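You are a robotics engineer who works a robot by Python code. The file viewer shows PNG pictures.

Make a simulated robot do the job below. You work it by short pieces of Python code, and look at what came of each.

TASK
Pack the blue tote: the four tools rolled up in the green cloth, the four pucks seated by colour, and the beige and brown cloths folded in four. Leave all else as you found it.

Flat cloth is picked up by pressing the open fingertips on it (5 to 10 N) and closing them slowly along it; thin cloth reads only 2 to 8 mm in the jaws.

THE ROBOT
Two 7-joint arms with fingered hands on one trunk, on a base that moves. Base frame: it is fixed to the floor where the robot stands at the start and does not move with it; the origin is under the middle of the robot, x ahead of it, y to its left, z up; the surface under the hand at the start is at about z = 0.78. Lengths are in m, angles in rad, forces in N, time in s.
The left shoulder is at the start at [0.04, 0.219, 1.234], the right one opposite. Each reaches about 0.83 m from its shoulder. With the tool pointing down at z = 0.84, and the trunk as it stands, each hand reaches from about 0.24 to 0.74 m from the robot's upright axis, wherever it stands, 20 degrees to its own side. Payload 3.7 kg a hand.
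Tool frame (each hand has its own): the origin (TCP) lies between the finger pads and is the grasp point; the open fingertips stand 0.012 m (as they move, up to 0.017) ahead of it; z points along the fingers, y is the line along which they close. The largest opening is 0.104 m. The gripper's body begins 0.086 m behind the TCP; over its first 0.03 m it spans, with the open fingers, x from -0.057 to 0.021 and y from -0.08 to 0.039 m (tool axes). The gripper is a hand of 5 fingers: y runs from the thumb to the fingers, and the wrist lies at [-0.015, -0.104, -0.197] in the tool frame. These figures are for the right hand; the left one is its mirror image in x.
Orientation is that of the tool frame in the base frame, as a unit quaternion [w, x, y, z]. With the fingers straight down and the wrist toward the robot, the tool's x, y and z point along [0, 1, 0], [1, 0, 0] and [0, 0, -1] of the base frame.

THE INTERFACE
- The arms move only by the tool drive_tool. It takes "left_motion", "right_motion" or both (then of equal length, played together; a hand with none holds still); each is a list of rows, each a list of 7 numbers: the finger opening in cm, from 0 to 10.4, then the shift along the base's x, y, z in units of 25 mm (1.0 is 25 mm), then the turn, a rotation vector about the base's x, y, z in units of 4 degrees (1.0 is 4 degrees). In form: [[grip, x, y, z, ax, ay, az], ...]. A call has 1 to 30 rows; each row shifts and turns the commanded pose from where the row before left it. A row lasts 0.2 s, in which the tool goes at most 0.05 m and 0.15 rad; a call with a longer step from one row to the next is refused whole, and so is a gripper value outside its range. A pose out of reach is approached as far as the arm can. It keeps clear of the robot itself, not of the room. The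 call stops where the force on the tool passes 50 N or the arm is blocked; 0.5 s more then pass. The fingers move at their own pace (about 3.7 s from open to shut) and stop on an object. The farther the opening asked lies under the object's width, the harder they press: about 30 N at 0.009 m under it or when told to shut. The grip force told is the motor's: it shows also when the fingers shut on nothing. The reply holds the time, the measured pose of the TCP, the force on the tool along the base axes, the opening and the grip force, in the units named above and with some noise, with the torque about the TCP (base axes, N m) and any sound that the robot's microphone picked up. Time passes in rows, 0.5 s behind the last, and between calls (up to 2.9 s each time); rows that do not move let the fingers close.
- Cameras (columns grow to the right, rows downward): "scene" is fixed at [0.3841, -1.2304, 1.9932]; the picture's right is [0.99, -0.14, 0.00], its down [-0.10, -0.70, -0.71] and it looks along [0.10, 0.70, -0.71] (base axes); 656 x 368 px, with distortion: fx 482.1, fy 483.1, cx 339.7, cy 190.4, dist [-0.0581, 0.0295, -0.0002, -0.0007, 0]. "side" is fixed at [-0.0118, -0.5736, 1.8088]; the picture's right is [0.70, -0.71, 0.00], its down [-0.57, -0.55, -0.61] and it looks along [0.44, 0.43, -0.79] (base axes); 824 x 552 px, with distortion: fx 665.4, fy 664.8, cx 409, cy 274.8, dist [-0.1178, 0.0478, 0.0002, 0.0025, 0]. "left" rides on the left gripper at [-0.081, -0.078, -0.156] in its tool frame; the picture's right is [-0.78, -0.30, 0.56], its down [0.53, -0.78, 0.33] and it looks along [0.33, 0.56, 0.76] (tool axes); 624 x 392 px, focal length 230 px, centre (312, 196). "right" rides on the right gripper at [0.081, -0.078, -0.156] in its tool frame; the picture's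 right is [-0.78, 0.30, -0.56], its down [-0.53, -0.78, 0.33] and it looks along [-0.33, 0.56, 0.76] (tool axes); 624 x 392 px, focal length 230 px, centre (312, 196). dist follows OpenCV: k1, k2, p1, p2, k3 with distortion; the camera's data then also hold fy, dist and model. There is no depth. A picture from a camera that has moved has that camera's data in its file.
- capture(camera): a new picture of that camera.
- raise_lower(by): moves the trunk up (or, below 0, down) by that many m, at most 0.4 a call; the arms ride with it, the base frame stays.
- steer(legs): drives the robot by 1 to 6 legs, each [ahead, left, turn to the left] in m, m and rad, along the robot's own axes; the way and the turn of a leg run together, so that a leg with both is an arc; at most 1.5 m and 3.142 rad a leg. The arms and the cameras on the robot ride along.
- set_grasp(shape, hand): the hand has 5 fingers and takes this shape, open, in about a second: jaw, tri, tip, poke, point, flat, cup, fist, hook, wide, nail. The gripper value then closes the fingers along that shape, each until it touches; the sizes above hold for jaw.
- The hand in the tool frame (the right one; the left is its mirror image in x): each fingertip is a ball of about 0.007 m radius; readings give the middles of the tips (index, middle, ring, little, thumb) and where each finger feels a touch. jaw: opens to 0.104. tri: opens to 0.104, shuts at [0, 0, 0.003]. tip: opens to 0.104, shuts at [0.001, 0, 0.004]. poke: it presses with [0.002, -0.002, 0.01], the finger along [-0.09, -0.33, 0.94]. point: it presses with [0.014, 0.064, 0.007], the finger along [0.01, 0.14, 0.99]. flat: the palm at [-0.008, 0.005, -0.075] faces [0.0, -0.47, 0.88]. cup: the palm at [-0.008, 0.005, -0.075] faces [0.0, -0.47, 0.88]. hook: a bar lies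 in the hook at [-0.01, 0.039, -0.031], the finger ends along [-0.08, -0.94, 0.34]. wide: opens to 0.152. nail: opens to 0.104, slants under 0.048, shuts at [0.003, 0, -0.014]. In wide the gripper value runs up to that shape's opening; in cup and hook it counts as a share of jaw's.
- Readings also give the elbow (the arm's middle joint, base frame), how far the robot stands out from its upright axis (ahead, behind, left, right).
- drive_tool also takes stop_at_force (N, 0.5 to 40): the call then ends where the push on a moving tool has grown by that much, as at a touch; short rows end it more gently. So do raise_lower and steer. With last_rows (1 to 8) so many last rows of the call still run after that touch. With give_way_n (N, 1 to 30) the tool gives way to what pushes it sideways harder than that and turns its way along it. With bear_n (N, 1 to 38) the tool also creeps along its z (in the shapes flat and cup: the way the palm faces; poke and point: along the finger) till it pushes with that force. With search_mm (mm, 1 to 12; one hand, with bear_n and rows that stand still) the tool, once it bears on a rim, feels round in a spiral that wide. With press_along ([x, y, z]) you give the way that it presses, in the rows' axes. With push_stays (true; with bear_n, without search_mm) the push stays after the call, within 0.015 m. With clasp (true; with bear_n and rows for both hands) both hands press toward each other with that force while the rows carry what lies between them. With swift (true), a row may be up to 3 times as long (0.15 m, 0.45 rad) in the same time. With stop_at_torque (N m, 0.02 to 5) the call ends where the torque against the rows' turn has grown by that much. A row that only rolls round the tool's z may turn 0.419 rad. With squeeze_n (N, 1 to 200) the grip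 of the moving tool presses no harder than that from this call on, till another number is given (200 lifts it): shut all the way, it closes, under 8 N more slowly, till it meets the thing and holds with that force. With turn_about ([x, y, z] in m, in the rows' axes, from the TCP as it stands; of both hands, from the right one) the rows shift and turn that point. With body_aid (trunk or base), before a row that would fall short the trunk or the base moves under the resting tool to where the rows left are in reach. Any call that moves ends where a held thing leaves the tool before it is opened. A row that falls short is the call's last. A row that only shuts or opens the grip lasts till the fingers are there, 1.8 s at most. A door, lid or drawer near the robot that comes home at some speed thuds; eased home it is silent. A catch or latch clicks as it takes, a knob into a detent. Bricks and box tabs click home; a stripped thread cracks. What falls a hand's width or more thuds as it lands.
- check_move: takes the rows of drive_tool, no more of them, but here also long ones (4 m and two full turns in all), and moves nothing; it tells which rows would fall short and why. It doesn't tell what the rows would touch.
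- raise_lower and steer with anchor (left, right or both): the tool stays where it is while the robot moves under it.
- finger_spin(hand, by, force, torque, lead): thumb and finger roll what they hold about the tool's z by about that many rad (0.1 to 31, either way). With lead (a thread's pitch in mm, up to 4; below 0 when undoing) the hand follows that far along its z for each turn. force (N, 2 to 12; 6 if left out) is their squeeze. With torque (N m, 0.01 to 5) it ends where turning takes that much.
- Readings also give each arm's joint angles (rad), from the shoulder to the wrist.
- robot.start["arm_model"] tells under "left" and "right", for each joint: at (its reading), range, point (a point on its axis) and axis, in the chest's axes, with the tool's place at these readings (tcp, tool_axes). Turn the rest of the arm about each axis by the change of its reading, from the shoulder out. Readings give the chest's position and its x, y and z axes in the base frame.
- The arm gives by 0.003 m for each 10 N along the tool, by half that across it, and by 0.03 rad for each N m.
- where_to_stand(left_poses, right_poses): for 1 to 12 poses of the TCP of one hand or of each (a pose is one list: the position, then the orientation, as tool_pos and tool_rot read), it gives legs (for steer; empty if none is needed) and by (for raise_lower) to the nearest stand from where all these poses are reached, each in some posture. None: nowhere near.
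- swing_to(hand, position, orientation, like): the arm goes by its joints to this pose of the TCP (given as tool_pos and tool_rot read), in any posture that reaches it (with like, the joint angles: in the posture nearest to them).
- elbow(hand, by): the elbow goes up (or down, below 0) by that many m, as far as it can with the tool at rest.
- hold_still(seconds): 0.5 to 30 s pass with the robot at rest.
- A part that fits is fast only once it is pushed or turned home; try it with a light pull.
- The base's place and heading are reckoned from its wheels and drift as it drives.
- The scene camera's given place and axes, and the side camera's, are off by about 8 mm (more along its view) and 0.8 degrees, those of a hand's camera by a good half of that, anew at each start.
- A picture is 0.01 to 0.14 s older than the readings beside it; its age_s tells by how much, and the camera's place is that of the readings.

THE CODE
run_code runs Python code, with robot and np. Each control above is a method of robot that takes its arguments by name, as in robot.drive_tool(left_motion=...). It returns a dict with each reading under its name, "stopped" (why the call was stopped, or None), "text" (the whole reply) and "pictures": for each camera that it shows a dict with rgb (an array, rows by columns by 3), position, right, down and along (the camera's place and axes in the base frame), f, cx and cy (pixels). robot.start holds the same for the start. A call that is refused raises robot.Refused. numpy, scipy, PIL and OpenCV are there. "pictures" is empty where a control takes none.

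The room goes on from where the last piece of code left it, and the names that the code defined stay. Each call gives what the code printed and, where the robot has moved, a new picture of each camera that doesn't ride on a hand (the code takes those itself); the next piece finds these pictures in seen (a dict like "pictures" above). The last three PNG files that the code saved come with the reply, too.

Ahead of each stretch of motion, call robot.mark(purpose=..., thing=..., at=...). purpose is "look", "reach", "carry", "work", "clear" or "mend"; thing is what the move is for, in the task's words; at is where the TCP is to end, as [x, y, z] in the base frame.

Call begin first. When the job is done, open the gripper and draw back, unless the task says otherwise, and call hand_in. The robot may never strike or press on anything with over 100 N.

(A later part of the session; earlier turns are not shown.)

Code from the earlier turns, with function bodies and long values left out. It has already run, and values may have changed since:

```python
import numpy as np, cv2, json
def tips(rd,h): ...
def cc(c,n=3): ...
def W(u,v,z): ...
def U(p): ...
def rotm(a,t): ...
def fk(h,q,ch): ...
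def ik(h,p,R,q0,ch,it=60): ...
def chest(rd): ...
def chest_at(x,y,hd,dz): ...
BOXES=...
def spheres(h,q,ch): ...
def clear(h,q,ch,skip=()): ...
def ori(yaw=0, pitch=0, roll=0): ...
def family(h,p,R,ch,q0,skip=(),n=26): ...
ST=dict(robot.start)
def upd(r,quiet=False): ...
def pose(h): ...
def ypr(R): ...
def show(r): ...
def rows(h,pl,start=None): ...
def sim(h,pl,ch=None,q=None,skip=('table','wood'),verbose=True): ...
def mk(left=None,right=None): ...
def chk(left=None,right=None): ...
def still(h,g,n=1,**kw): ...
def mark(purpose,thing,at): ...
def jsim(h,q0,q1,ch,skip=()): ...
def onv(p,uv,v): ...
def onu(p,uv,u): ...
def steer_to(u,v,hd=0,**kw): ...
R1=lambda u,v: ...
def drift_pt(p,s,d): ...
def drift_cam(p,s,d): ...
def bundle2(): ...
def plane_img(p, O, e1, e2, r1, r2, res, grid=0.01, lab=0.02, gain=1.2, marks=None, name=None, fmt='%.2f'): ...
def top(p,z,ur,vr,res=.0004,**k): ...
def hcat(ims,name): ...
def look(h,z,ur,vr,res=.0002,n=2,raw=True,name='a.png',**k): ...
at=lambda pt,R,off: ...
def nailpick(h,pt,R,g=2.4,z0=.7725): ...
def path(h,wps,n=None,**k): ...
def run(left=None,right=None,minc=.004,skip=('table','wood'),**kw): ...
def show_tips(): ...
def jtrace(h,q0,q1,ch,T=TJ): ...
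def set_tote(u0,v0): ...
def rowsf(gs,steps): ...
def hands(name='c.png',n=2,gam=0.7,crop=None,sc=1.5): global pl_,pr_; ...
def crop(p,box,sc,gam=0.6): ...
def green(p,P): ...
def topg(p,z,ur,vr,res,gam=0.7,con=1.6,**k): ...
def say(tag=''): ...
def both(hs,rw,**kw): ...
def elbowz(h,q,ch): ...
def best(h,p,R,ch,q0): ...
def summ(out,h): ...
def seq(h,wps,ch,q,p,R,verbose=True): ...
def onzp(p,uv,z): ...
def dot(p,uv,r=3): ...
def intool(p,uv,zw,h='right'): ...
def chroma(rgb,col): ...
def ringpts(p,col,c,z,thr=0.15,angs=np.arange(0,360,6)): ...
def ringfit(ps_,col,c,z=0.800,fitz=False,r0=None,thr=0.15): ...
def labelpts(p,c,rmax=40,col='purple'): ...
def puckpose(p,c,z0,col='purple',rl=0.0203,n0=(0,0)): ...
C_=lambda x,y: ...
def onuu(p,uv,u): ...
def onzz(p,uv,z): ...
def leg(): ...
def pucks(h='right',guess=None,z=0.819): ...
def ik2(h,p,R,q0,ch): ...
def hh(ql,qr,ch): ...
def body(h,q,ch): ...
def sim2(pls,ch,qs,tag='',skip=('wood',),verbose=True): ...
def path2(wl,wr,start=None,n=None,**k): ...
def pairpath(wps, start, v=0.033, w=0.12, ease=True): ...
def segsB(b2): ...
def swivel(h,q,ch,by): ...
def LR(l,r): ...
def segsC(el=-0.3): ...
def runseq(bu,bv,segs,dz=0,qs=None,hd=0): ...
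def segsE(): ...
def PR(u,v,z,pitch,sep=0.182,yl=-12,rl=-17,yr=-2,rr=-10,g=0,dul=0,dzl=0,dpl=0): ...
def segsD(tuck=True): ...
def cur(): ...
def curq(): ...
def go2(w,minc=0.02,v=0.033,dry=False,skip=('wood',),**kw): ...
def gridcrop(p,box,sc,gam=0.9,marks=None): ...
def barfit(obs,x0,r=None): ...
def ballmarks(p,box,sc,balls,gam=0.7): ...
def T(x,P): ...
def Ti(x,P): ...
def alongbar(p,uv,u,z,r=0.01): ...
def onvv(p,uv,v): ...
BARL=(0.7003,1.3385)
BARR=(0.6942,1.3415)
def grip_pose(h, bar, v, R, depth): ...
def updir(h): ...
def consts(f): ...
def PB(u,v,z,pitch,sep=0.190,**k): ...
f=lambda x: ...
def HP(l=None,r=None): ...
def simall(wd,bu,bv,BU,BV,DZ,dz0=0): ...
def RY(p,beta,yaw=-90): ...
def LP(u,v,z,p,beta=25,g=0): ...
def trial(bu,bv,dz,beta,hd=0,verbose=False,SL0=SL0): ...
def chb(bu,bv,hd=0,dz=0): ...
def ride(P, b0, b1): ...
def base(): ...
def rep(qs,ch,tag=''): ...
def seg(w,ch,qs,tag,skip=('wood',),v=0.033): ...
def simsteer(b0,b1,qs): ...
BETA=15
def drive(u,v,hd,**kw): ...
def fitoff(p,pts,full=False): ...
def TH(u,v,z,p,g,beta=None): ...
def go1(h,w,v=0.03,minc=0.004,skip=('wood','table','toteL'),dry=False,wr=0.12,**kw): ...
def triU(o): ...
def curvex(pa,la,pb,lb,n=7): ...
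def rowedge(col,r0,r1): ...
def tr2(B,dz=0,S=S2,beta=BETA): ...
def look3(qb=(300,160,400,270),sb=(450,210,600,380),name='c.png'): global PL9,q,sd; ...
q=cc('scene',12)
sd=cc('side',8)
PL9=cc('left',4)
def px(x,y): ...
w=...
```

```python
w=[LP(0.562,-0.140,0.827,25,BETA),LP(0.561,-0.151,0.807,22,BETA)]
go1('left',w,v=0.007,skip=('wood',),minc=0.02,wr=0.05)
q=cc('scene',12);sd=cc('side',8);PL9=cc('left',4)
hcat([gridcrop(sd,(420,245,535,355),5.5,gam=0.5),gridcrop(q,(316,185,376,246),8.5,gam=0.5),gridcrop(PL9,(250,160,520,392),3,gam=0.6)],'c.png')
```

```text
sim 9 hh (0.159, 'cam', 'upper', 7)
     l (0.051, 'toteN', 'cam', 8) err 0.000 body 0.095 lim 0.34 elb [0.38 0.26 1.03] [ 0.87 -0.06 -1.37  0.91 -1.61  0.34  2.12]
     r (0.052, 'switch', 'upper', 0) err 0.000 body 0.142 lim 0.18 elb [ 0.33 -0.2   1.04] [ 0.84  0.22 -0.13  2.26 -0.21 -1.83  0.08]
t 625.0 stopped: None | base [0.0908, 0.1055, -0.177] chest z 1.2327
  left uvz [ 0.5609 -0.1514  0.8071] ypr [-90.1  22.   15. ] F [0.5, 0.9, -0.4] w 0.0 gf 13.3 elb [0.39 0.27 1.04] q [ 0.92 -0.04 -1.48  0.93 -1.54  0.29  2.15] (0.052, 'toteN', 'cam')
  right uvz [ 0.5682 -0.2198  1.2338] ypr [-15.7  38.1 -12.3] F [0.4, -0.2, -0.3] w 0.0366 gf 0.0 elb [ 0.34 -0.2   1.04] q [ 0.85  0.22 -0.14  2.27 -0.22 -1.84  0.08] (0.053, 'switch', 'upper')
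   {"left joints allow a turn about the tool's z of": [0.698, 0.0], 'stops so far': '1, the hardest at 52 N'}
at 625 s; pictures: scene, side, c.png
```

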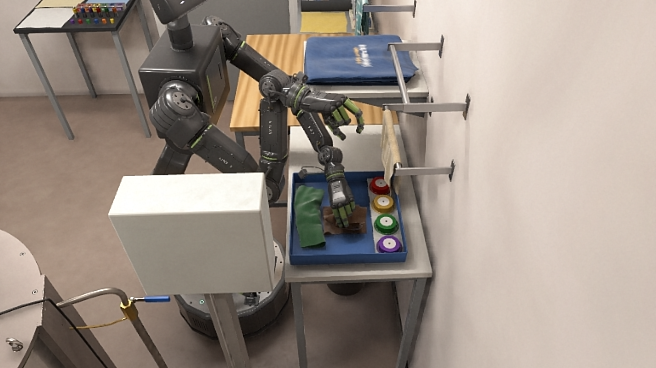

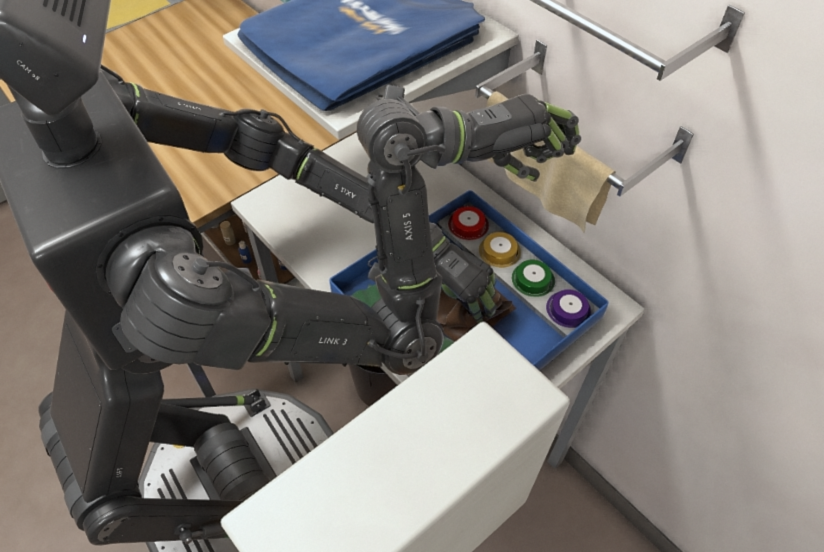

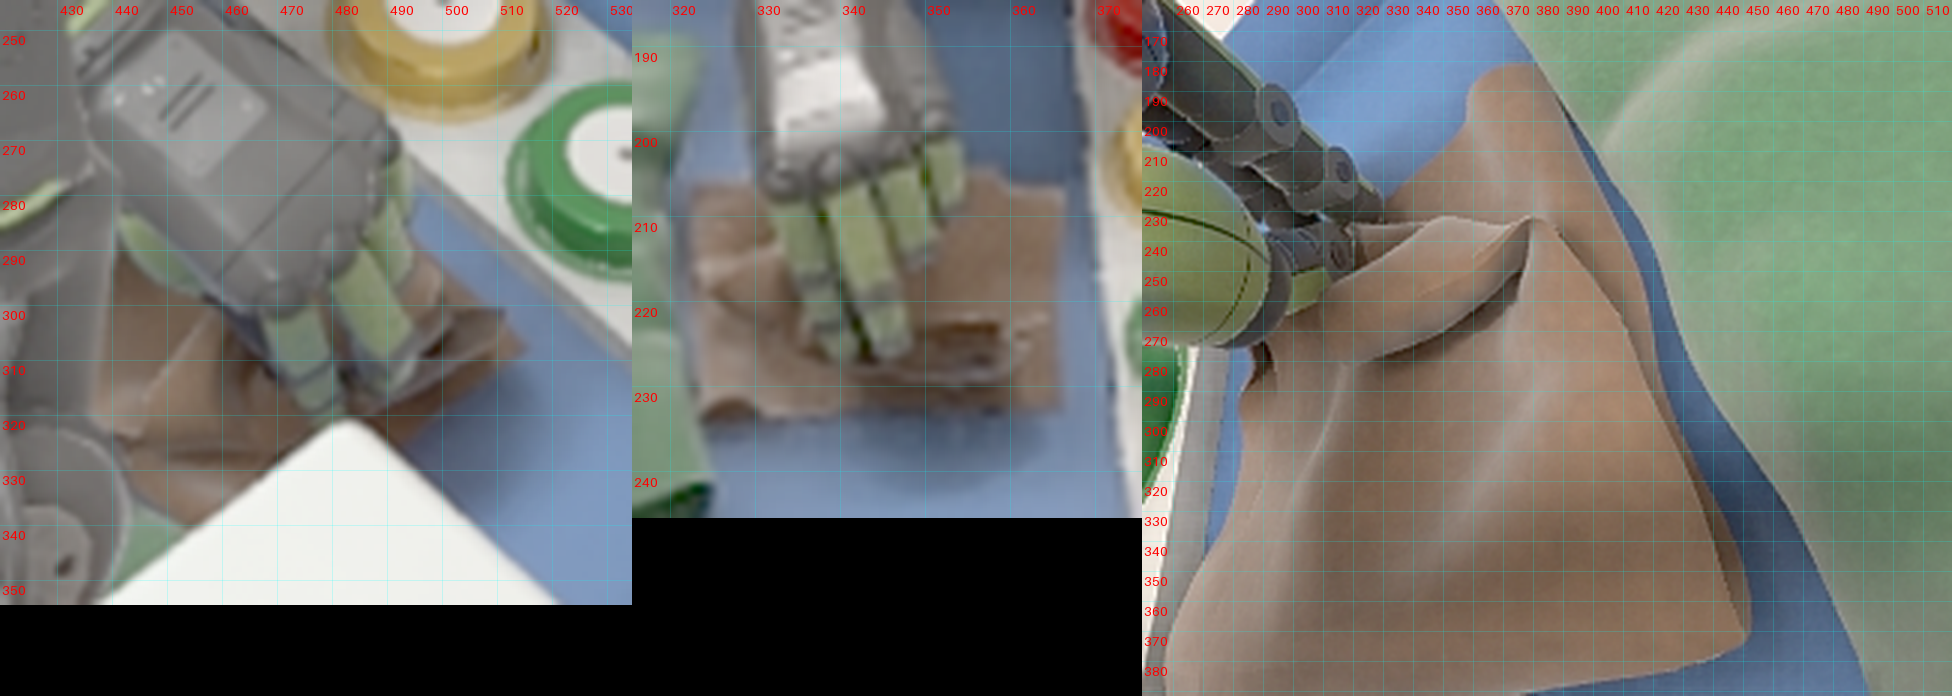

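```python
t0=U(tips(ST,'left')[4]); print(t0.round(4))
tv=[0,0,0,-0.001,-0.002,-0.004,-0.007,-0.011,-0.015,-0.019,-0.022,-0.024,-0.025]
tz=[0,0,0,0,0,0.0005,0.001,0.0015,0.003,0.006,0.011,0.018,0.026]
tg=[0.6,1.1,1.6,2.1,2.6,3.0,3.0,3.0,3.0,3.0,3.0,3.0,3.0]
pl=[]
for i,(a,b,g) in enumerate(zip(tv,tz,tg)):
    p_,R_,_=TH(t0[0],t0[1]+a,t0[2]+b+0.0005,22+min(i,6)*0.7,g); pl.append((p_,R_,max(g,1.3)))
sim2({'left':pl,'right':[tuple(pose('right'))+(3.8,)]*len(pl)},chest(ST),curq(),'rel')
mark('clear','brown cloth',pl[-1][0])
run(left=pl,skip=('wood',))
q=cc('scene',12);sd=cc('side',8);PL9=cc('left',4)
hcat([gridcrop(sd,(420,245,535,355),5.5,gam=0.5),gridcrop(q,(316,185,376,246),8.5,gam=0.5),gridcrop(PL9,(250,160,520,392),3,gam=0.6)],'c.png')
```

```text
[ 0.5628 -0.145   0.8007]
rel 13 hh (0.125, 'cam', 'upper', 12)
     l (0.049, 'shelf', 'upper', 12) err 0.000 body 0.086 lim 0.24 elb [0.39 0.24 1.05] [ 0.93 -0.14 -1.42  0.84 -1.41  0.29  2.01]
     r (0.052, 'switch', 'upper', 0) err 0.000 body 0.142 lim 0.18 elb [ 0.34 -0.2   1.04] [ 0.84  0.22 -0.13  2.26 -0.21 -1.83  0.08]
t 628.1 stopped: None | base [0.0908, 0.1055, -0.177] chest z 1.2331
  left uvz [ 0.5637 -0.1886  0.8387] ypr [-90.   26.2  15.2] F [0.5, 0.8, -0.5] w 0.0298 gf 0.0 elb [0.4  0.24 1.07] q [ 1.   -0.12 -1.58  0.87 -1.22  0.21  1.98] (0.029, 'shelf', 'upper')
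  right uvz [ 0.5683 -0.2198  1.2337] ypr [-15.7  38.1 -12.3] F [0.4, 0.1, -0.3] w 0.0366 gf 0.0 elb [ 0.34 -0.2   1.04] q [ 0.84  0.22 -0.14  2.27 -0.22 -1.84  0.08] (0.053, 'switch', 'upper')
   {"left joints allow a turn about the tool's z of": [0.524, 0.0], 'stops so far': '1, the hardest at 52 N'}
at 628 s; pictures: scene, side, c.png
```

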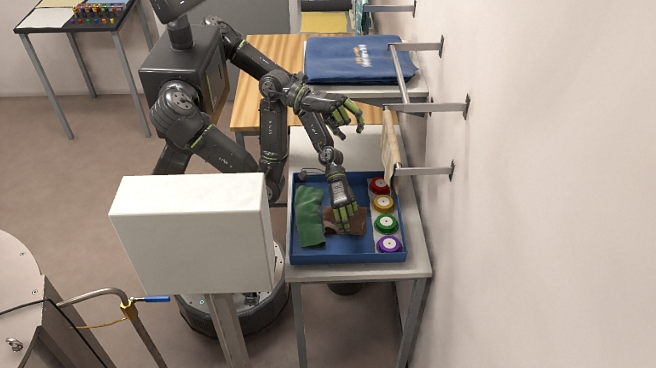

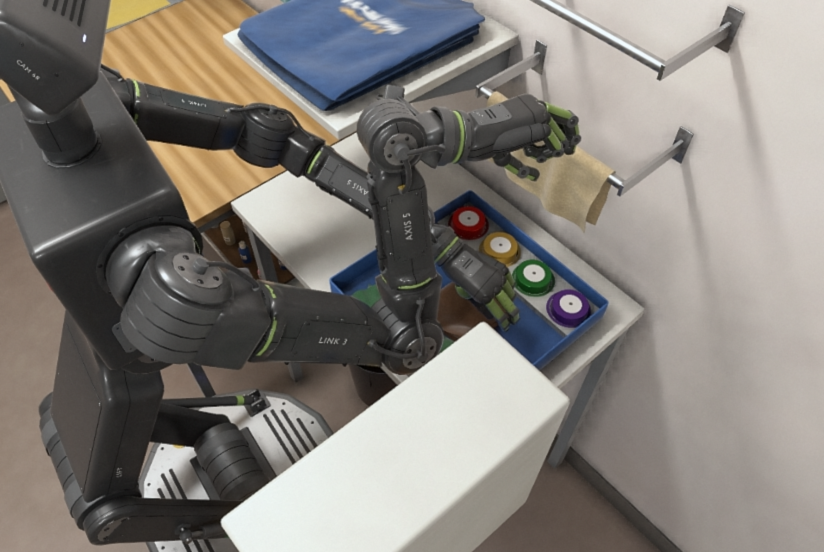

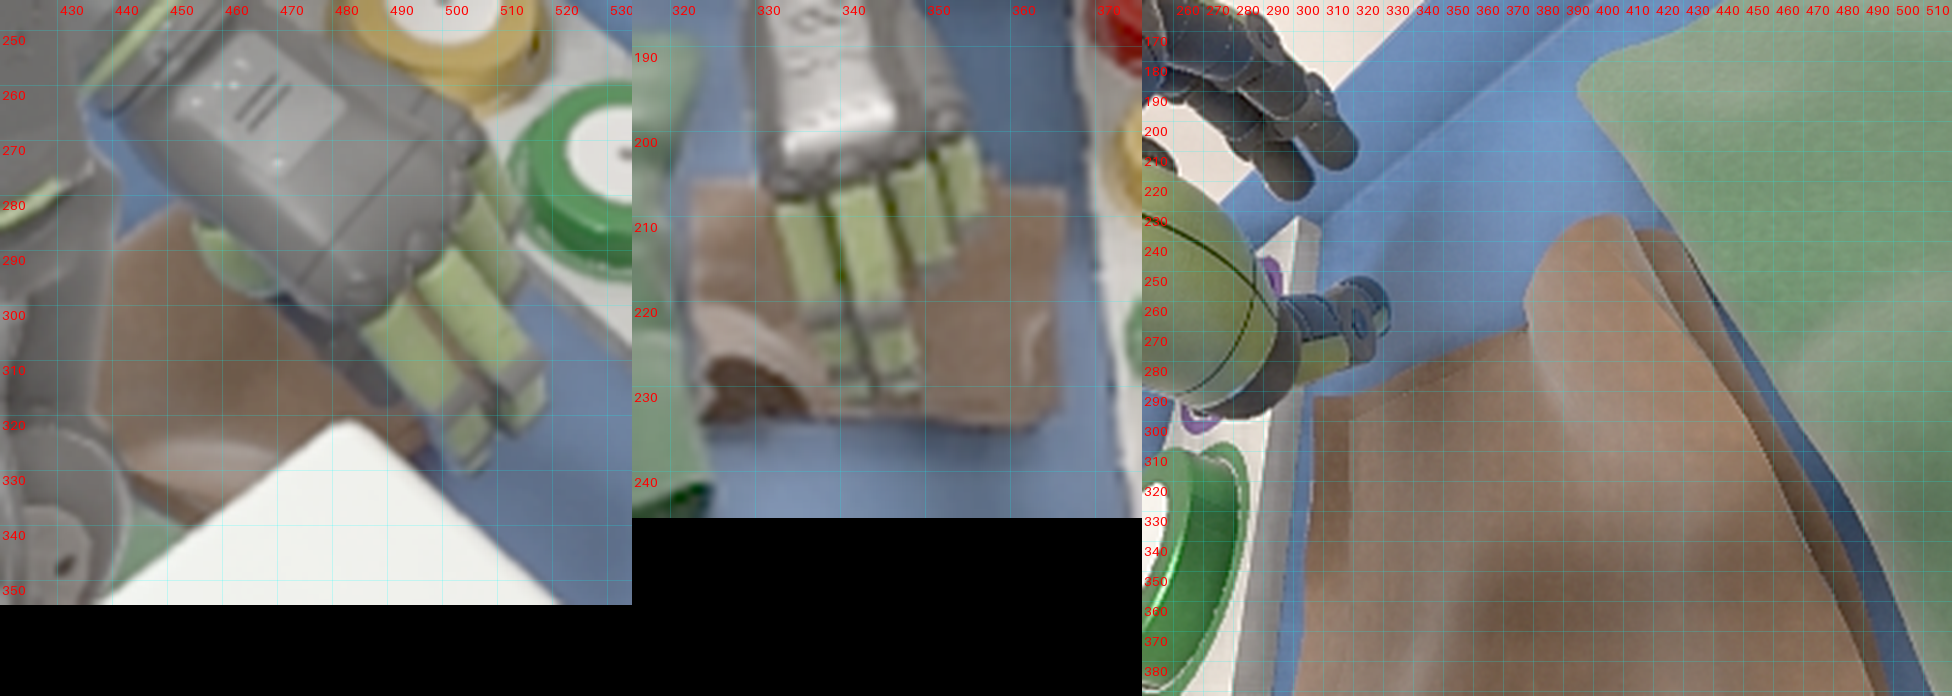

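```python
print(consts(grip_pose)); print(BARL,BARR)
B=base(); ch=chb(*B)
def H1(h,*x): return {h:(W(*x[:3]),ori(*x[3:6]),x[6] if len(x)>6 else 3.8)}
out=[{'left':LP(0.56,-0.13,0.875,36,10,3.2)},{'left':(W(0.54,0.02,0.925),ori(-72,38,4),3.8)},H1('left',0.51,0.22,0.94,-45,28,0),H1('left',0.49,0.43,0.96,-25,16,0),H1('left',0.49,0.525,1.03,-20,14,0)]
up=[H1('left',0.51,0.52,1.20,-20,24,-5),H1('left',0.535,0.43,1.335,-20,30,-10),H1('left',0.58,0.20,1.345,-18,26,-14),H1('left',0.615,0.03,1.27,-14,22,-15)]
qs=seg(out,ch,curq(),'out'); qs=seg(up,ch,qs,'up')
for pl_p,yl,rl in [(20,-12,-17),(15,-12,-12),(20,-18,-10),(25,-12,-10)]:
    print(pl_p,yl,rl)
    seg([{**H1('left',0.665,-0.03,1.19,yl,pl_p,rl),**H1('right',0.65,-0.222,1.195,-4,32,-10)},{**H1('left',0.70,-0.028,1.137,yl,pl_p,rl),**H1('right',0.693,-0.224,1.139,-2,30,-10)}],ch,qs,'pick',skip=('wood','rail1','beige'))
```

```text
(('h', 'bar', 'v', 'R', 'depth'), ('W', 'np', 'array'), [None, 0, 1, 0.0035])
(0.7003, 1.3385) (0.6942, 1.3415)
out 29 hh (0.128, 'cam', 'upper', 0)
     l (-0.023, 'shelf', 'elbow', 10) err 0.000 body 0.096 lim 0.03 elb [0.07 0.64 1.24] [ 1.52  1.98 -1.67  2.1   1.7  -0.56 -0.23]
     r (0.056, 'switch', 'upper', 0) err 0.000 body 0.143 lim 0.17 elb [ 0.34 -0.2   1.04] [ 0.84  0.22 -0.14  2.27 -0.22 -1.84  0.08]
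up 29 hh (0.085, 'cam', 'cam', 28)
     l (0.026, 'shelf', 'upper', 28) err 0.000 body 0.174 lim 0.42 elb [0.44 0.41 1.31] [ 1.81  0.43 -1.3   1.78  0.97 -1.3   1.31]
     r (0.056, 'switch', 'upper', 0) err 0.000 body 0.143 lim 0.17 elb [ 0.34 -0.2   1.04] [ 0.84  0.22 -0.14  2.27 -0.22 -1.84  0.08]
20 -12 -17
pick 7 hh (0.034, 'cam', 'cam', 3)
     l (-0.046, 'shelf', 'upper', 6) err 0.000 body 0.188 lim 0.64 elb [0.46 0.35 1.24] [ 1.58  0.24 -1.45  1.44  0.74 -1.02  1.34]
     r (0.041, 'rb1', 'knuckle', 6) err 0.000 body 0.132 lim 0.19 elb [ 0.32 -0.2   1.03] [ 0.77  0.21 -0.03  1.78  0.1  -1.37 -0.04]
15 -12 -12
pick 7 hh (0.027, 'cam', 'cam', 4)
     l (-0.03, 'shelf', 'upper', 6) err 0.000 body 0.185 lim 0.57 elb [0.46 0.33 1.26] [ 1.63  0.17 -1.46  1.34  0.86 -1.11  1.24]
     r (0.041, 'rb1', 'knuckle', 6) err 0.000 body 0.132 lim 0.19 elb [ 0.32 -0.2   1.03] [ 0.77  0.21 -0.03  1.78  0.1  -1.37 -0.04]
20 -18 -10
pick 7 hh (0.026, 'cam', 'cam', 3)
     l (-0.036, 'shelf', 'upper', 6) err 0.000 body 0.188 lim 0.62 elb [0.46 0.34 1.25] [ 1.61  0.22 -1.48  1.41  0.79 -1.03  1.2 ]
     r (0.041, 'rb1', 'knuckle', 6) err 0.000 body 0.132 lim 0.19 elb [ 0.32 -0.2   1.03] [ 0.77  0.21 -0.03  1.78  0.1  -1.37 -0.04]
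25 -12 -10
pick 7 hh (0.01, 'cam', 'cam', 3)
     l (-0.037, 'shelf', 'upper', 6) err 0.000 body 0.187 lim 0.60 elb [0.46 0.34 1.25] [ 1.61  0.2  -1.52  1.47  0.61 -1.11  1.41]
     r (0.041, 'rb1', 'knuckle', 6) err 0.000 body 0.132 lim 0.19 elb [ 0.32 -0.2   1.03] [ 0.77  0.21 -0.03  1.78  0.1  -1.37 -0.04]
at 628 s; pictures: none, as the robot has not moved
```

```python
def swv(h,qs,ch,by):
    qs=dict(qs); r=swivel(h,qs[h],ch,by); qs[h]=r if not isinstance(r,tuple) else r[0]
    print('  swivel',h,by,U(fk(h,qs[h],ch)[2][3]).round(2),qs[h].round(2),clear(h,qs[h],ch,skip=('wood',))); return qs
out1=[{'left':LP(0.56,-0.13,0.865,42,12,3.2)},{'left':LP(0.55,0.0,0.89,50,12,3.8)}]
out2=[{'left':(W(0.53,0.15,0.90),ori(-70,42,4),3.8)},H1('left',0.51,0.30,0.91,-45,28,0),H1('left',0.49,0.45,0.94,-25,16,0),H1('left',0.49,0.525,1.03,-20,14,0)]
for by in (-0.04,-0.06):
    qs=swv('left',curq(),ch,by)
    qs=seg(out1+out2,ch,qs,'out')
    qs=seg(up[:3],ch,qs,'up')
    for B2 in [B,(0.05,0.12,-5),(0.06,0.125,0)]:
        print(B2); ch2=chb(*B2)
        q2=swv('left',qs,ch2,0.08)
        q2=seg([H1('left',0.615,0.03,1.27,-14,20,-15),{**H1('left',0.665,-0.03,1.19,-12,18,-15),**H1('right',0.65,-0.222,1.195,-4,32,-10)},{**H1('left',0.70,-0.028,1.137,-12,18,-15),**H1('right',0.693,-0.224,1.139,-2,30,-10)}],ch2,q2,'pick',skip=('wood','rail1','beige'))
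```

```text
swivel left -0.04 [0.37 0.24 1.03] [ 0.84 -0.15 -1.23  0.87 -1.66  0.38  2.06] (0.072, 'shelf', 'upper')
out 30 hh (0.128, 'cam', 'upper', 0)
     l (0.056, 'toteL', 'wrist', 4) err 0.000 body 0.062 lim 0.26 elb [0.12 0.62 1.36] [ 0.49  2.09 -1.04  2.1  -0.26  0.14  1.93]
     r (0.056, 'switch', 'upper', 0) err 0.000 body 0.143 lim 0.17 elb [ 0.34 -0.2   1.04] [ 0.84  0.22 -0.14  2.27 -0.22 -1.84  0.08]
up 22 hh (0.298, 'cam', 'cam', 21)
     l (0.1, 'shelf', 'cam', 0) err 0.029 body 0.186 lim 0.03 elb [0.19 0.5  1.5 ] [-0.04  2.54  0.28  1.98 -0.18  0.19  2.97]
     r (0.056, 'switch', 'upper', 0) err 0.000 body 0.143 lim 0.17 elb [ 0.34 -0.2   1.04] [ 0.84  0.22 -0.14  2.27 -0.22 -1.84  0.08]
(0.08263415444390296, 0.11201109998273028, -10.14135297381557)
  swivel left 0.08 [0.19 0.49 1.5 ] [-0.03  2.56  0.25  1.98 -0.01  0.19  2.81] (0.141, 'shelf', 'hand')
pick 15 hh (0.196, 'cam', 'cam', 8)
     l (-0.046, 'shelf', 'wrist', 12) err 0.115 body 0.188 lim 0.03 elb [0.41 0.47 1.34] [-1.12  2.54  0.88  1.68 -0.47 -0.16  2.97]
     r (0.041, 'rb1', 'knuckle', 14) err 0.000 body 0.131 lim 0.16 elb [ 0.32 -0.2   1.03] [ 0.77  0.2  -0.03  1.78  0.1  -1.37 -0.04]
(0.05, 0.12, -5)
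  swivel left 0.08 [0.12 0.51 1.5 ] [-0.03  2.56  0.25  1.98 -0.01  0.19  2.81] (0.141, 'shelf', 'hand')
pick 18 hh (0.184, 'cam', 'cam', 9)
     l (-0.046, 'shelf', 'wrist', 15) err 0.160 body 0.188 lim 0.03 elb [0.34 0.5  1.34] [-1.11  2.54  0.85  1.77 -0.55 -0.25  2.97]
     r (0.041, 'rb1', 'knuckle', 17) err 0.000 body 0.143 lim 0.17 elb [ 0.32 -0.19  1.03] [ 0.78  0.27  0.05  1.71  0.11 -1.33 -0.07]
(0.06, 0.125, 0)
  swivel left 0.08 [0.1  0.52 1.5 ] [-0.03  2.56  0.25  1.98 -0.01  0.19  2.81] (0.141, 'shelf', 'hand')
pick 20 hh (0.165, 'knuckle', 'cam', 10)
     l (-0.046, 'shelf', 'wrist', 17) err 0.189 body 0.185 lim 0.03 elb [0.32 0.53 1.34] [-1.12  2.54  0.91  1.83 -0.62 -0.25  2.97]
     r (0.041, 'rb1', 'knuckle', 19) err 0.000 body 0.143 lim 0.16 elb [ 0.33 -0.18  1.02] [ 0.71  0.33  0.18  1.83  0.14 -1.4  -0.1 ]
  swivel left -0.06 [0.37 0.24 1.03] [ 0.84 -0.15 -1.23  0.87 -1.66  0.38  2.06] (0.072, 'shelf', 'upper')
out 30 hh (0.128, 'cam', 'upper', 0)
     l (0.056, 'toteL', 'wrist', 4) err 0.000 body 0.062 lim 0.26 elb [0.12 0.62 1.36] [ 0.49  2.09 -1.04  2.1  -0.26  0.14  1.93]
     r (0.056, 'switch', 'upper', 0) err 0.000 body 0.143 lim 0.17 elb [ 0.34 -0.2   1.04] [ 0.84  0.22 -0.14  2.27 -0.22 -1.84  0.08]
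up 22 hh (0.298, 'cam', 'cam', 21)
     l (0.1, 'shelf', 'cam', 0) err 0.029 body 0.186 lim 0.03 elb [0.19 0.5  1.5 ] [-0.04  2.54  0.28  1.98 -0.18  0.19  2.97]
     r (0.056, 'switch', 'upper', 0) err 0.000 body 0.143 lim 0.17 elb [ 0.34 -0.2   1.04] [ 0.84  0.22 -0.14  2.27 -0.22 -1.84  0.08]
(0.08263415444390296, 0.11201109998273028, -10.14135297381557)
  swivel left 0.08 [0.19 0.49 1.5 ] [-0.03  2.56  0.25  1.98 -0.01  0.19  2.81] (0.141, 'shelf', 'hand')
pick 15 hh (0.196, 'cam', 'cam', 8)
     l (-0.046, 'shelf', 'wrist', 12) err 0.115 body 0.188 lim 0.03 elb [0.41 0.47 1.34] [-1.12  2.54  0.88  1.68 -0.47 -0.16  2.97]
     r (0.041, 'rb1', 'knuckle', 14) err 0.000 body 0.131 lim 0.16 elb [ 0.32 -0.2   1.03] [ 0.77  0.2  -0.03  1.78  0.1  -1.37 -0.04]
(0.05, 0.12, -5)
  swivel left 0.08 [0.12 0.51 1.5 ] [-0.03  2.56  0.25  1.98 -0.01  0.19  2.81] (0.141, 'shelf', 'hand')
pick 18 hh (0.184, 'cam', 'cam', 9)
     l (-0.046, 'shelf', 'wrist', 15) err 0.160 body 0.188 lim 0.03 elb [0.34 0.5  1.34] [-1.11  2.54  0.85  1.77 -0.55 -0.25  2.97]
     r (0.041, 'rb1', 'knuckle', 17) err 0.000 body 0.143 lim 0.17 elb [ 0.32 -0.19  1.03] [ 0.78  0.27  0.05  1.71  0.11 -1.33 -0.07]
(0.06, 0.125, 0)
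  swivel left 0.08 [0.1  0.52 1.5 ] [-0.03  2.56  0.25  1.98 -0.01  0.19  2.81] (0.141, 'shelf', 'hand')
pick 20 hh (0.165, 'knuckle', 'cam', 10)
     l (-0.046, 'shelf', 'wrist', 17) err 0.189 body 0.185 lim 0.03 elb [0.32 0.53 1.34] [-1.12  2.54  0.91  1.83 -0.62 -0.25  2.97]
     r (0.041, 'rb1', 'knuckle', 19) err 0.000 body 0.143 lim 0.16 elb [ 0.33 -0.18  1.02] [ 0.71  0.33  0.18  1.83  0.14 -1.4  -0.1 ]
at 628 s; pictures: none, as the robot has not moved
```

```python
Bb=(-0.14,0.145,0); Bp=(0.045,0.125,0)
def PG(u,z,pl=20,pr=30,g=3.8,vc=-0.126,sep=0.196,yl=-12,rl=-15):
    return {'left':(W(u+0.006,vc+sep/2,z-0.002),ori(yl,pl,rl),g),'right':(W(u,vc-sep/2,z),ori(-2,pr,-10),g)}
def rideP(P,b0,b1): return {h:ride(P[h],b0,b1) for h in P}
s1=[{'left':LP(0.555,-0.14,0.875,42,12,3.2)},{'left':(W(0.54,-0.07,0.915),ori(-62,44,0),3.8)}]
qs=seg(s1,chb(*B),curq(),'s1')
ch2=simsteer(B,Bb,qs)
pre=rideP(PG(0.60,1.27,26,36),Bb,Bp)
print({h:U(pre[h][0]).round(3) for h in pre})
for by in (0.0,0.08,0.14):
    q1=swv('left',qs,ch2,by) if by else qs
    q1=seg([{**H1('left',0.385,0.04,1.0,-30,36,-8),**H1('right',0.40,-0.17,1.25,-4,38,-10)},{**H1('left',0.385,0.005,1.14,-16,30,-14),'right':pre['right']},pre],ch2,q1,'rise')
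    ch3=simsteer(Bb,Bp,q1)
    q3=seg([PG(0.655,1.195,21,32),PG(0.693,1.139,18,30)],ch3,q1,'pick',skip=('wood','rail1','beige'))
```

```text
s1 7 hh (0.133, 'cam', 'upper', 0)
     l (0.009, 'shelf', 'upper', 6) err 0.000 body 0.085 lim 0.32 elb [0.41 0.4  1.08] [ 1.05  0.38 -1.75  1.64 -0.83 -0.42  1.97]
     r (0.056, 'switch', 'upper', 0) err 0.000 body 0.143 lim 0.17 elb [ 0.34 -0.2   1.04] [ 0.84  0.22 -0.14  2.27 -0.22 -1.84  0.08]
  steer {'left': (0.009, 'shelf', 'upper'), 'right': (0.056, 'switch', 'upper')}
   at l [0.342 0.046 0.915] elb [0.14 0.49 1.08] [ 1.05  0.38 -1.75  1.64 -0.83 -0.42  1.97] (0.136, 'toteN', 'knuckle')
   at r [ 0.394 -0.093  1.239] elb [ 0.17 -0.12  1.04] [ 0.84  0.22 -0.14  2.27 -0.22 -1.84  0.08] (0.146, 'switch', 'upper')
{'left': array([ 0.421, -0.008,  1.268]), 'right': array([ 0.415, -0.204,  1.27 ])}
rise 15 hh (0.03, 'cam', 'cam', 12)
     l (0.035, 'shelf', 'knuckle', 9) err 0.000 body 0.152 lim 0.41 elb [0.18 0.37 1.36] [ 1.96  0.   -1.55  1.39  0.98 -1.02  1.4 ]
     r (0.091, 'wbox', 'elbow', 8) err 0.000 body 0.144 lim 0.17 elb [ 0.17 -0.17  1.08] [ 0.94  0.39  0.22  2.07  0.19 -1.77 -0.12]
  steer {'left': (0.043, 'rail2', 'knuckle'), 'right': (0.073, 'wbox', 'elbow')}
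   at l [ 0.606 -0.028  1.268] elb [0.36 0.35 1.36] [ 1.96  0.   -1.55  1.39  0.98 -1.02  1.4 ] (0.043, 'rail2', 'knuckle')
   at r [ 0.6   -0.224  1.27 ] elb [ 0.36 -0.19  1.08] [ 0.94  0.39  0.22  2.07  0.19 -1.77 -0.12] (0.074, 'wbox', 'elbow')
pick 7 hh (0.036, 'cam', 'cam', 2)
     l (-0.012, 'shelf', 'hand', 6) err 0.000 body 0.152 lim 0.24 elb [0.38 0.3  1.27] [ 1.7  -0.16 -1.63  0.9   1.08 -0.77  1.09]
     r (0.041, 'rb1', 'knuckle', 6) err 0.000 body 0.149 lim 0.26 elb [ 0.33 -0.17  1.03] [ 0.74  0.31  0.18  1.76  0.12 -1.36 -0.13]
  swivel left 0.08 [0.18 0.45 1.16] [ 1.38  0.25 -2.19  1.64 -0.89 -0.7   2.41] (0.136, 'toteN', 'knuckle')
rise 15 hh (0.03, 'cam', 'cam', 12)
     l (0.035, 'shelf', 'knuckle', 9) err 0.000 body 0.122 lim 0.35 elb [0.13 0.35 1.43] [ 2.27 -0.05 -1.94  1.39  1.24 -0.72  1.6 ]
     r (0.091, 'wbox', 'elbow', 8) err 0.000 body 0.144 lim 0.17 elb [ 0.17 -0.17  1.08] [ 0.94  0.39  0.22  2.07  0.19 -1.77 -0.12]
  steer {'left': (0.043, 'rail2', 'knuckle'), 'right': (0.073, 'wbox', 'elbow')}
   at l [ 0.606 -0.028  1.268] elb [0.32 0.33 1.43] [ 2.27 -0.05 -1.94  1.39  1.24 -0.72  1.6 ] (0.043, 'rail2', 'knuckle')
   at r [ 0.6   -0.224  1.27 ] elb [ 0.36 -0.19  1.08] [ 0.94  0.39  0.22  2.07  0.19 -1.77 -0.12] (0.074, 'wbox', 'elbow')
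pick 7 hh (0.036, 'cam', 'cam', 2)
     l (-0.012, 'shelf', 'hand', 6) err 0.000 body 0.124 lim 0.19 elb [0.37 0.29 1.32] [ 1.89 -0.21 -2.02  0.9   1.42 -0.58  1.2 ]
     r (0.041, 'rb1', 'knuckle', 6) err 0.000 body 0.149 lim 0.26 elb [ 0.33 -0.17  1.03] [ 0.74  0.31  0.18  1.76  0.12 -1.36 -0.13]
  swivel left 0.14 [0.2  0.39 1.22] [ 1.59  0.03 -2.53  1.64 -0.81 -0.95  2.7 ] (0.136, 'toteN', 'knuckle')
rise 15 hh (0.03, 'cam', 'cam', 12)
     l (0.035, 'shelf', 'knuckle', 9) err 0.000 body 0.010 lim 0.04 elb [0.05 0.28 1.49] [ 2.61 -0.3  -2.43  1.39  1.65 -0.27  1.72]
     r (0.091, 'wbox', 'elbow', 8) err 0.000 body 0.144 lim 0.17 elb [ 0.17 -0.17  1.08] [ 0.94  0.39  0.22  2.07  0.19 -1.77 -0.12]
  steer {'left': (0.043, 'rail2', 'knuckle'), 'right': (0.073, 'wbox', 'elbow')}
   at l [ 0.606 -0.028  1.268] elb [0.24 0.26 1.49] [ 2.61 -0.3  -2.43  1.39  1.65 -0.27  1.72] (0.043, 'rail2', 'knuckle')
   at r [ 0.6   -0.224  1.27 ] elb [ 0.36 -0.19  1.08] [ 0.94  0.39  0.22  2.07  0.19 -1.77 -0.12] (0.074, 'wbox', 'elbow')
pick 7 hh (0.036, 'cam', 'cam', 2)
     l (-0.012, 'shelf', 'hand', 6) err 0.000 body 0.023 lim 0.09 elb [0.35 0.26 1.36] [ 2.04 -0.31 -2.37  0.9   1.81 -0.39  1.18]
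     r (0.041, 'rb1', 'knuckle', 6) err 0.000 body 0.149 lim 0.26 elb [ 0.33 -0.17  1.03] [ 0.74  0.31  0.18  1.76  0.12 -1.36 -0.13]
at 628 s; pictures: none, as the robot has not moved
```

```python
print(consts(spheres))
q=cc('scene',6);sd=cc('side',6)
hcat([gridcrop(q,(295,25,435,110),7,gam=0.9),gridcrop(sd,(290,0,530,150),4,gam=0.9)],'c.png')
sp=spheres('left',curq()['left'],chest(ST)); 
P,R=pose('left')
for s_ in sp:
    try: print(s_[-1] if isinstance(s_[-1],str) else s_[0], [np.round(R.T@(x-P),3) if isinstance(x,np.ndarray) else x for x in s_])
    except Exception as e: print(s_)
```

```text
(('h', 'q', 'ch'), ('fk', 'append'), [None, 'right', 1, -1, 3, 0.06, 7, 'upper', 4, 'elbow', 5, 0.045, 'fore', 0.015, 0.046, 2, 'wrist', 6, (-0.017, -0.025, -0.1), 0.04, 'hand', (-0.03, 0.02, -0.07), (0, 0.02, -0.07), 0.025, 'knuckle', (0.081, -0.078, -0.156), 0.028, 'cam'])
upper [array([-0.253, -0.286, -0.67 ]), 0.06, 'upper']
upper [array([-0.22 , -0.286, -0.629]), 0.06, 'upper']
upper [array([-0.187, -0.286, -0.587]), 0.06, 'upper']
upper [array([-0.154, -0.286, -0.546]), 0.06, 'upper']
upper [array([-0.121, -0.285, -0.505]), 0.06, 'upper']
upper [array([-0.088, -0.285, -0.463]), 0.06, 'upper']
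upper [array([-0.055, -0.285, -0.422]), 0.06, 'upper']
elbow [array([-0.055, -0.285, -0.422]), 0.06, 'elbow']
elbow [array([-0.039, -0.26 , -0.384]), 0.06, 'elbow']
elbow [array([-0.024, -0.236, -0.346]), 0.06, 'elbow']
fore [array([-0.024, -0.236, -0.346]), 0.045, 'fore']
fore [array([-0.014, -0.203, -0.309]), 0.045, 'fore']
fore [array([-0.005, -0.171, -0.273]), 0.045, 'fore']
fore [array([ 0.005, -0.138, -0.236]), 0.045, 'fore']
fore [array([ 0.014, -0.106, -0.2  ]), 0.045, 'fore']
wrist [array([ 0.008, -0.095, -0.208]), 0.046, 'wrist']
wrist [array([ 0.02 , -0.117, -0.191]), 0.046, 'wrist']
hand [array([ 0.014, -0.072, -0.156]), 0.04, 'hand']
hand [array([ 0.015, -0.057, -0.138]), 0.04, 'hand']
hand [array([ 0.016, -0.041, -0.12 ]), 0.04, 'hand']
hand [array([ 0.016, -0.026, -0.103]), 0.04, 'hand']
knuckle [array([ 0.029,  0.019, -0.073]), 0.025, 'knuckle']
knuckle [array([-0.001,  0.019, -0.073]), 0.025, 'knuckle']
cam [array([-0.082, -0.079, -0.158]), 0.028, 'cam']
at 628 s; pictures: c.png
```

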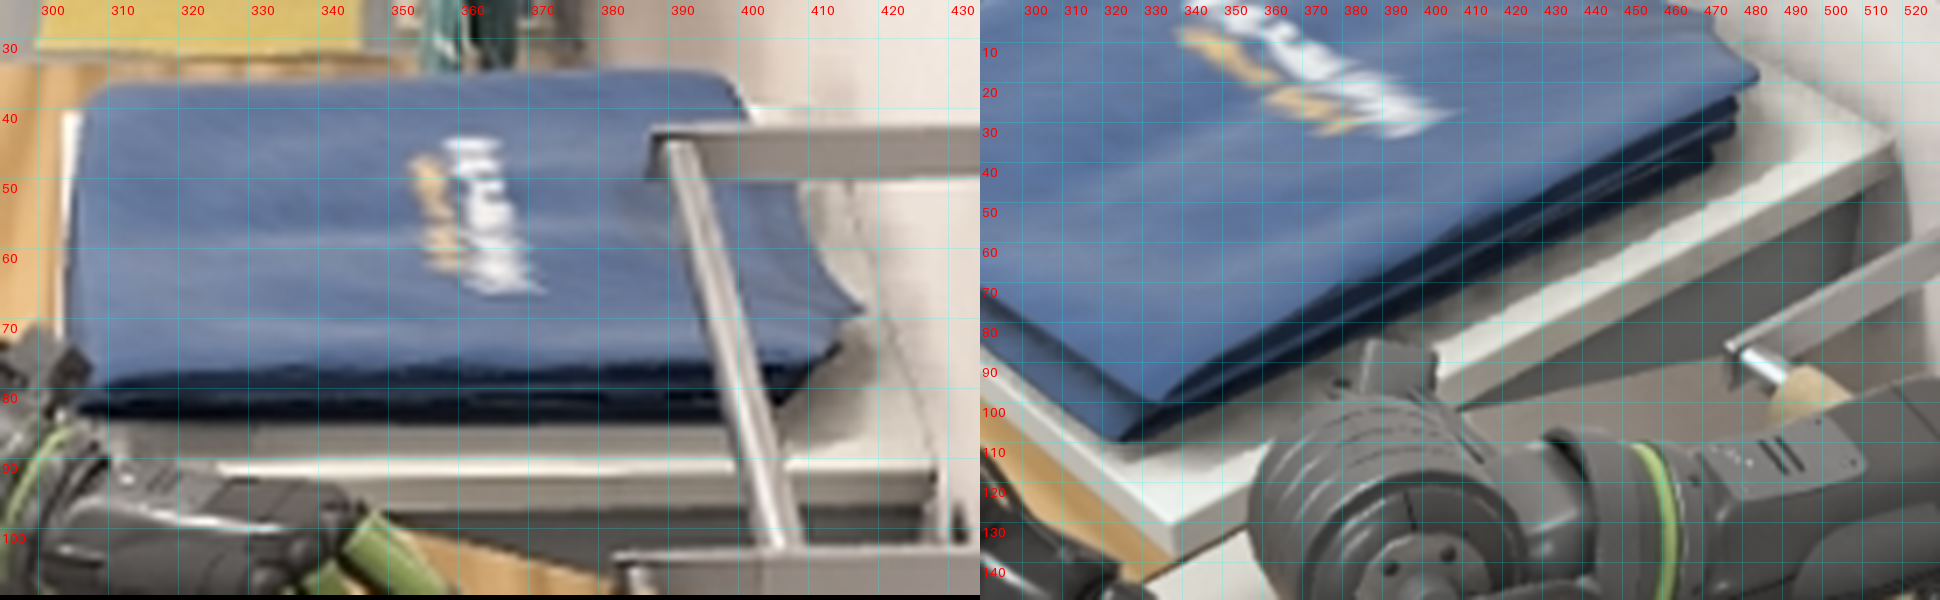

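```python
print('board corner wall',triU([(q,(428.5,91.8)),(sd,(518,35))]))
print('board near corner',onzp(sd,(337.5,130),1.162).round(3))
print('shirt top far corner',triU([(q,(418,69)),(sd,(484.5,19))]))
print('shirt bottom near',onzp(sd,(325,110),1.163).round(3),onzp(q,(330,85),1.163).round(3),onzp(q,(390,85),1.163).round(3),onzp(sd,(440,55),1.163).round(3))
print('shirt top near',triU([(q,(310,79.5)),(sd,(334,100))]))
print('logo',triU([(q,(361,62.5)),(sd,(378,31))]))
print('board edge',onzp(q,(360,92.5),1.162).round(3))
```

```text
board corner wall (array([0.8324, 0.0698, 1.1586]), [0.0004, 0.0004])
board near corner [0.445 0.069 1.162]
shirt top far corner (array([0.7995, 0.1226, 1.1931]), [0.0127, 0.0127])
shirt bottom near [0.458 0.118 1.163] [0.529 0.107 1.163] [0.716 0.103 1.163] [0.686 0.109 1.163]
shirt top near (array([0.4674, 0.1044, 1.1849]), [0.0001, 0.0001])
logo (array([0.6329, 0.2048, 1.184 ]), [0.0, 0.0])
board edge [0.619 0.064 1.162]
at 628 s; pictures: none, as the robot has not moved
```

```python
BOXES['shelf']=((0.444,0.065,1.141),(0.829,0.397,1.164)); BOXES['shirts']=((0.450,0.098,1.16),(0.81,0.39,1.21))
s1=[{'left':LP(0.555,-0.145,0.872,42,13,3.2)},{'left':LP(0.55,-0.115,0.90,50,10,3.8)}]
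qs=seg(s1,chb(*B),curq(),'s1')
ch2=simsteer(B,Bb,qs)
pre=rideP(PG(0.60,1.255,24,36),Bb,Bp)
r1=[{**H1('left',0.385,0.03,0.97,-45,42,-2),**H1('right',0.395,-0.16,1.245,-4,38,-10)},{**H1('left',0.378,0.005,1.12,-18,30,-12),'right':pre['right']},pre]
q1=seg(r1,ch2,qs,'rise')
q1=swv('left',q1,ch2,0.04)
ch3=simsteer(Bb,Bp,q1)
for pl_p,yl,rl in [(18,-12,-15),(16,-12,-11),(14,-10,-9)]:
    print(pl_p,yl,rl)
    q3=seg([PG(0.655,1.195,pl_p+3,33,yl=yl,rl=rl),PG(0.693,1.139,pl_p,31,yl=yl,rl=rl)],ch3,q1,'pick',skip=('wood','rail1','beige'))
```

```text
s1 5 hh (0.135, 'cam', 'upper', 0)
     l (0.042, 'shelf', 'upper', 0) err 0.000 body 0.076 lim 0.32 elb [0.34 0.32 0.99] [ 0.63  0.11 -0.98  1.17 -0.96  0.53  1.39]
     r (0.056, 'switch', 'upper', 0) err 0.000 body 0.143 lim 0.17 elb [ 0.34 -0.2   1.04] [ 0.84  0.22 -0.14  2.27 -0.22 -1.84  0.08]
  steer {'left': (0.063, 'toteL', 'wrist'), 'right': (0.056, 'switch', 'upper')}
   at l [0.36  0.004 0.9  ] elb [0.08 0.4  0.99] [ 0.63  0.11 -0.98  1.17 -0.96  0.53  1.39] (0.092, 'toteN', 'hand')
   at r [ 0.394 -0.093  1.239] elb [ 0.17 -0.12  1.04] [ 0.84  0.22 -0.14  2.27 -0.22 -1.84  0.08] (0.146, 'switch', 'upper')
rise 17 hh (0.03, 'cam', 'cam', 13)
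     l (0.041, 'shelf', 'knuckle', 8) err 0.000 body 0.079 lim 0.40 elb [0.17 0.37 1.37] [ 2.01 -0.   -1.64  1.39  1.06 -0.96  1.44]
     r (0.092, 'wbox', 'elbow', 10) err 0.000 body 0.143 lim 0.17 elb [ 0.16 -0.17  1.06] [ 0.88  0.38  0.23  2.1   0.19 -1.74 -0.12]
  swivel left 0.04 [0.15 0.36 1.41] [ 2.17 -0.03 -1.86  1.39  1.2  -0.79  1.54] (0.099, 'shirts', 'knuckle')
  steer {'left': (0.042, 'rail2', 'knuckle'), 'right': (0.074, 'wbox', 'elbow')}
   at l [ 0.606 -0.028  1.253] elb [0.33 0.34 1.41] [ 2.17 -0.03 -1.86  1.39  1.2  -0.79  1.54] (0.042, 'rail2', 'knuckle')
   at r [ 0.6   -0.224  1.255] elb [ 0.35 -0.19  1.06] [ 0.88  0.38  0.23  2.1   0.19 -1.74 -0.12] (0.074, 'wbox', 'elbow')
18 -12 -15
pick 6 hh (0.038, 'cam', 'cam', 1)
     l (0.021, 'rb2', 'knuckle', 5) err 0.000 body 0.140 lim 0.21 elb [0.37 0.29 1.31] [ 1.85 -0.19 -1.93  0.9   1.34 -0.62  1.18]
     r (0.041, 'rb1', 'knuckle', 5) err 0.000 body 0.147 lim 0.30 elb [ 0.32 -0.17  1.02] [ 0.73  0.3   0.19  1.77  0.11 -1.35 -0.13]
16 -12 -11
pick 6 hh (0.029, 'cam', 'cam', 3)
     l (0.024, 'rb2', 'knuckle', 5) err 0.000 body 0.136 lim 0.16 elb [0.37 0.28 1.31] [ 1.85 -0.24 -1.92  0.82  1.4  -0.71  1.08]
     r (0.041, 'rb1', 'knuckle', 5) err 0.000 body 0.147 lim 0.30 elb [ 0.32 -0.17  1.02] [ 0.73  0.3   0.19  1.77  0.11 -1.35 -0.13]
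14 -10 -9
pick 6 hh (0.024, 'cam', 'cam', 3)
     l (0.025, 'rb2', 'knuckle', 5) err 0.000 body 0.133 lim 0.11 elb [0.36 0.26 1.31] [ 1.85 -0.3  -1.92  0.74  1.44 -0.78  1.04]
     r (0.041, 'rb1', 'knuckle', 5) err 0.000 body 0.147 lim 0.30 elb [ 0.32 -0.17  1.02] [ 0.73  0.3   0.19  1.77  0.11 -1.35 -0.13]
at 628 s; pictures: none, as the robot has not moved
```

```python
mark('clear','brown cloth',s1[-1]['left'][0])
go1('left',[x['left'] for x in s1],v=0.02,skip=('wood',),minc=0.015)
PLb=cc('left',5)
simsteer(base(),Bb,curq())
mark('reach','beige cloth',W(0.36,0.0,0.90))
drive(*Bb)
q=cc('scene',10);sd=cc('side',8)
hcat([crop(PLb,(250,160,624,392),2.4),crop(sd,(400,240,540,350),7,gam=0.7)],'c.png')
a=top(sd,0.795,(0.47,0.68),(-0.22,0.0),0.0003,gain=2.0); b=top(q,0.795,(0.47,0.68),(-0.22,0.0),0.0003,gain=2.0)
hcat([a,b],'e.png')
```

```text
sim 7 hh (0.131, 'cam', 'upper', 0)
     l (0.038, 'shelf', 'upper', 0) err 0.000 body 0.079 lim 0.30 elb [0.34 0.32 0.98] [ 0.63  0.12 -0.98  1.18 -0.96  0.53  1.39]
     r (0.052, 'switch', 'upper', 0) err 0.000 body 0.142 lim 0.18 elb [ 0.34 -0.2   1.04] [ 0.84  0.22 -0.13  2.26 -0.21 -1.83  0.08]
t 629.9 stopped: None | base [0.0908, 0.1055, -0.177] chest z 1.233
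  left uvz [ 0.5491 -0.115   0.9001] ypr [-89.8  49.9   9.9] F [0.3, -0.6, 0.1] w 0.0372 gf 0.0 elb [0.34 0.33 0.99] q [ 0.64  0.13 -0.99  1.2  -0.96  0.51  1.4 ] (0.065, 'toteL', 'wrist')
  right uvz [ 0.5683 -0.2197  1.2336] ypr [-15.7  38.1 -12.3] F [0.2, -0.1, -0.2] w 0.0366 gf 0.0 elb [ 0.34 -0.2   1.04] q [ 0.84  0.22 -0.14  2.27 -0.22 -1.84  0.08] (0.054, 'switch', 'upper')
   {"left joints allow a turn about the tool's z of": [4.538, -2.618], 'stops so far': '1, the hardest at 52 N'}
  steer {'left': (0.067, 'toteL', 'wrist'), 'right': (0.056, 'switch', 'upper')}
   at l [0.358 0.006 0.904] elb [0.08 0.41 0.99] [ 0.64  0.13 -0.99  1.2  -0.96  0.51  1.4 ] (0.097, 'toteN', 'hand')
   at r [ 0.394 -0.093  1.238] elb [ 0.17 -0.12  1.04] [ 0.84  0.22 -0.14  2.27 -0.22 -1.84  0.08] (0.145, 'switch', 'upper')
leg [-0.223  0.03   0.177]
t 632.2 stopped: None | base [-0.1267, 0.1507, 0.01] chest z 1.233
  left uvz [0.3631 0.0076 0.9006] ypr [-79.3  49.8  10. ] F [0.6, -0.2, -0.4] w 0.0372 gf 0.1 elb [0.08 0.4  0.98] q [ 0.64  0.13 -0.99  1.2  -0.96  0.51  1.4 ] (0.096, 'toteL', 'hand')
  right uvz [ 0.4014 -0.092   1.2339] ypr [ -5.3  38.1 -12.3] F [0.8, 0.0, -0.4] w 0.0366 gf 0.0 elb [ 0.17 -0.12  1.04] q [ 0.84  0.22 -0.14  2.27 -0.21 -1.84  0.08] (0.144, 'switch', 'upper')
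   {'stops so far': '1, the hardest at 52 N'}
at 632 s; pictures: scene, side, c.png, e.png
```

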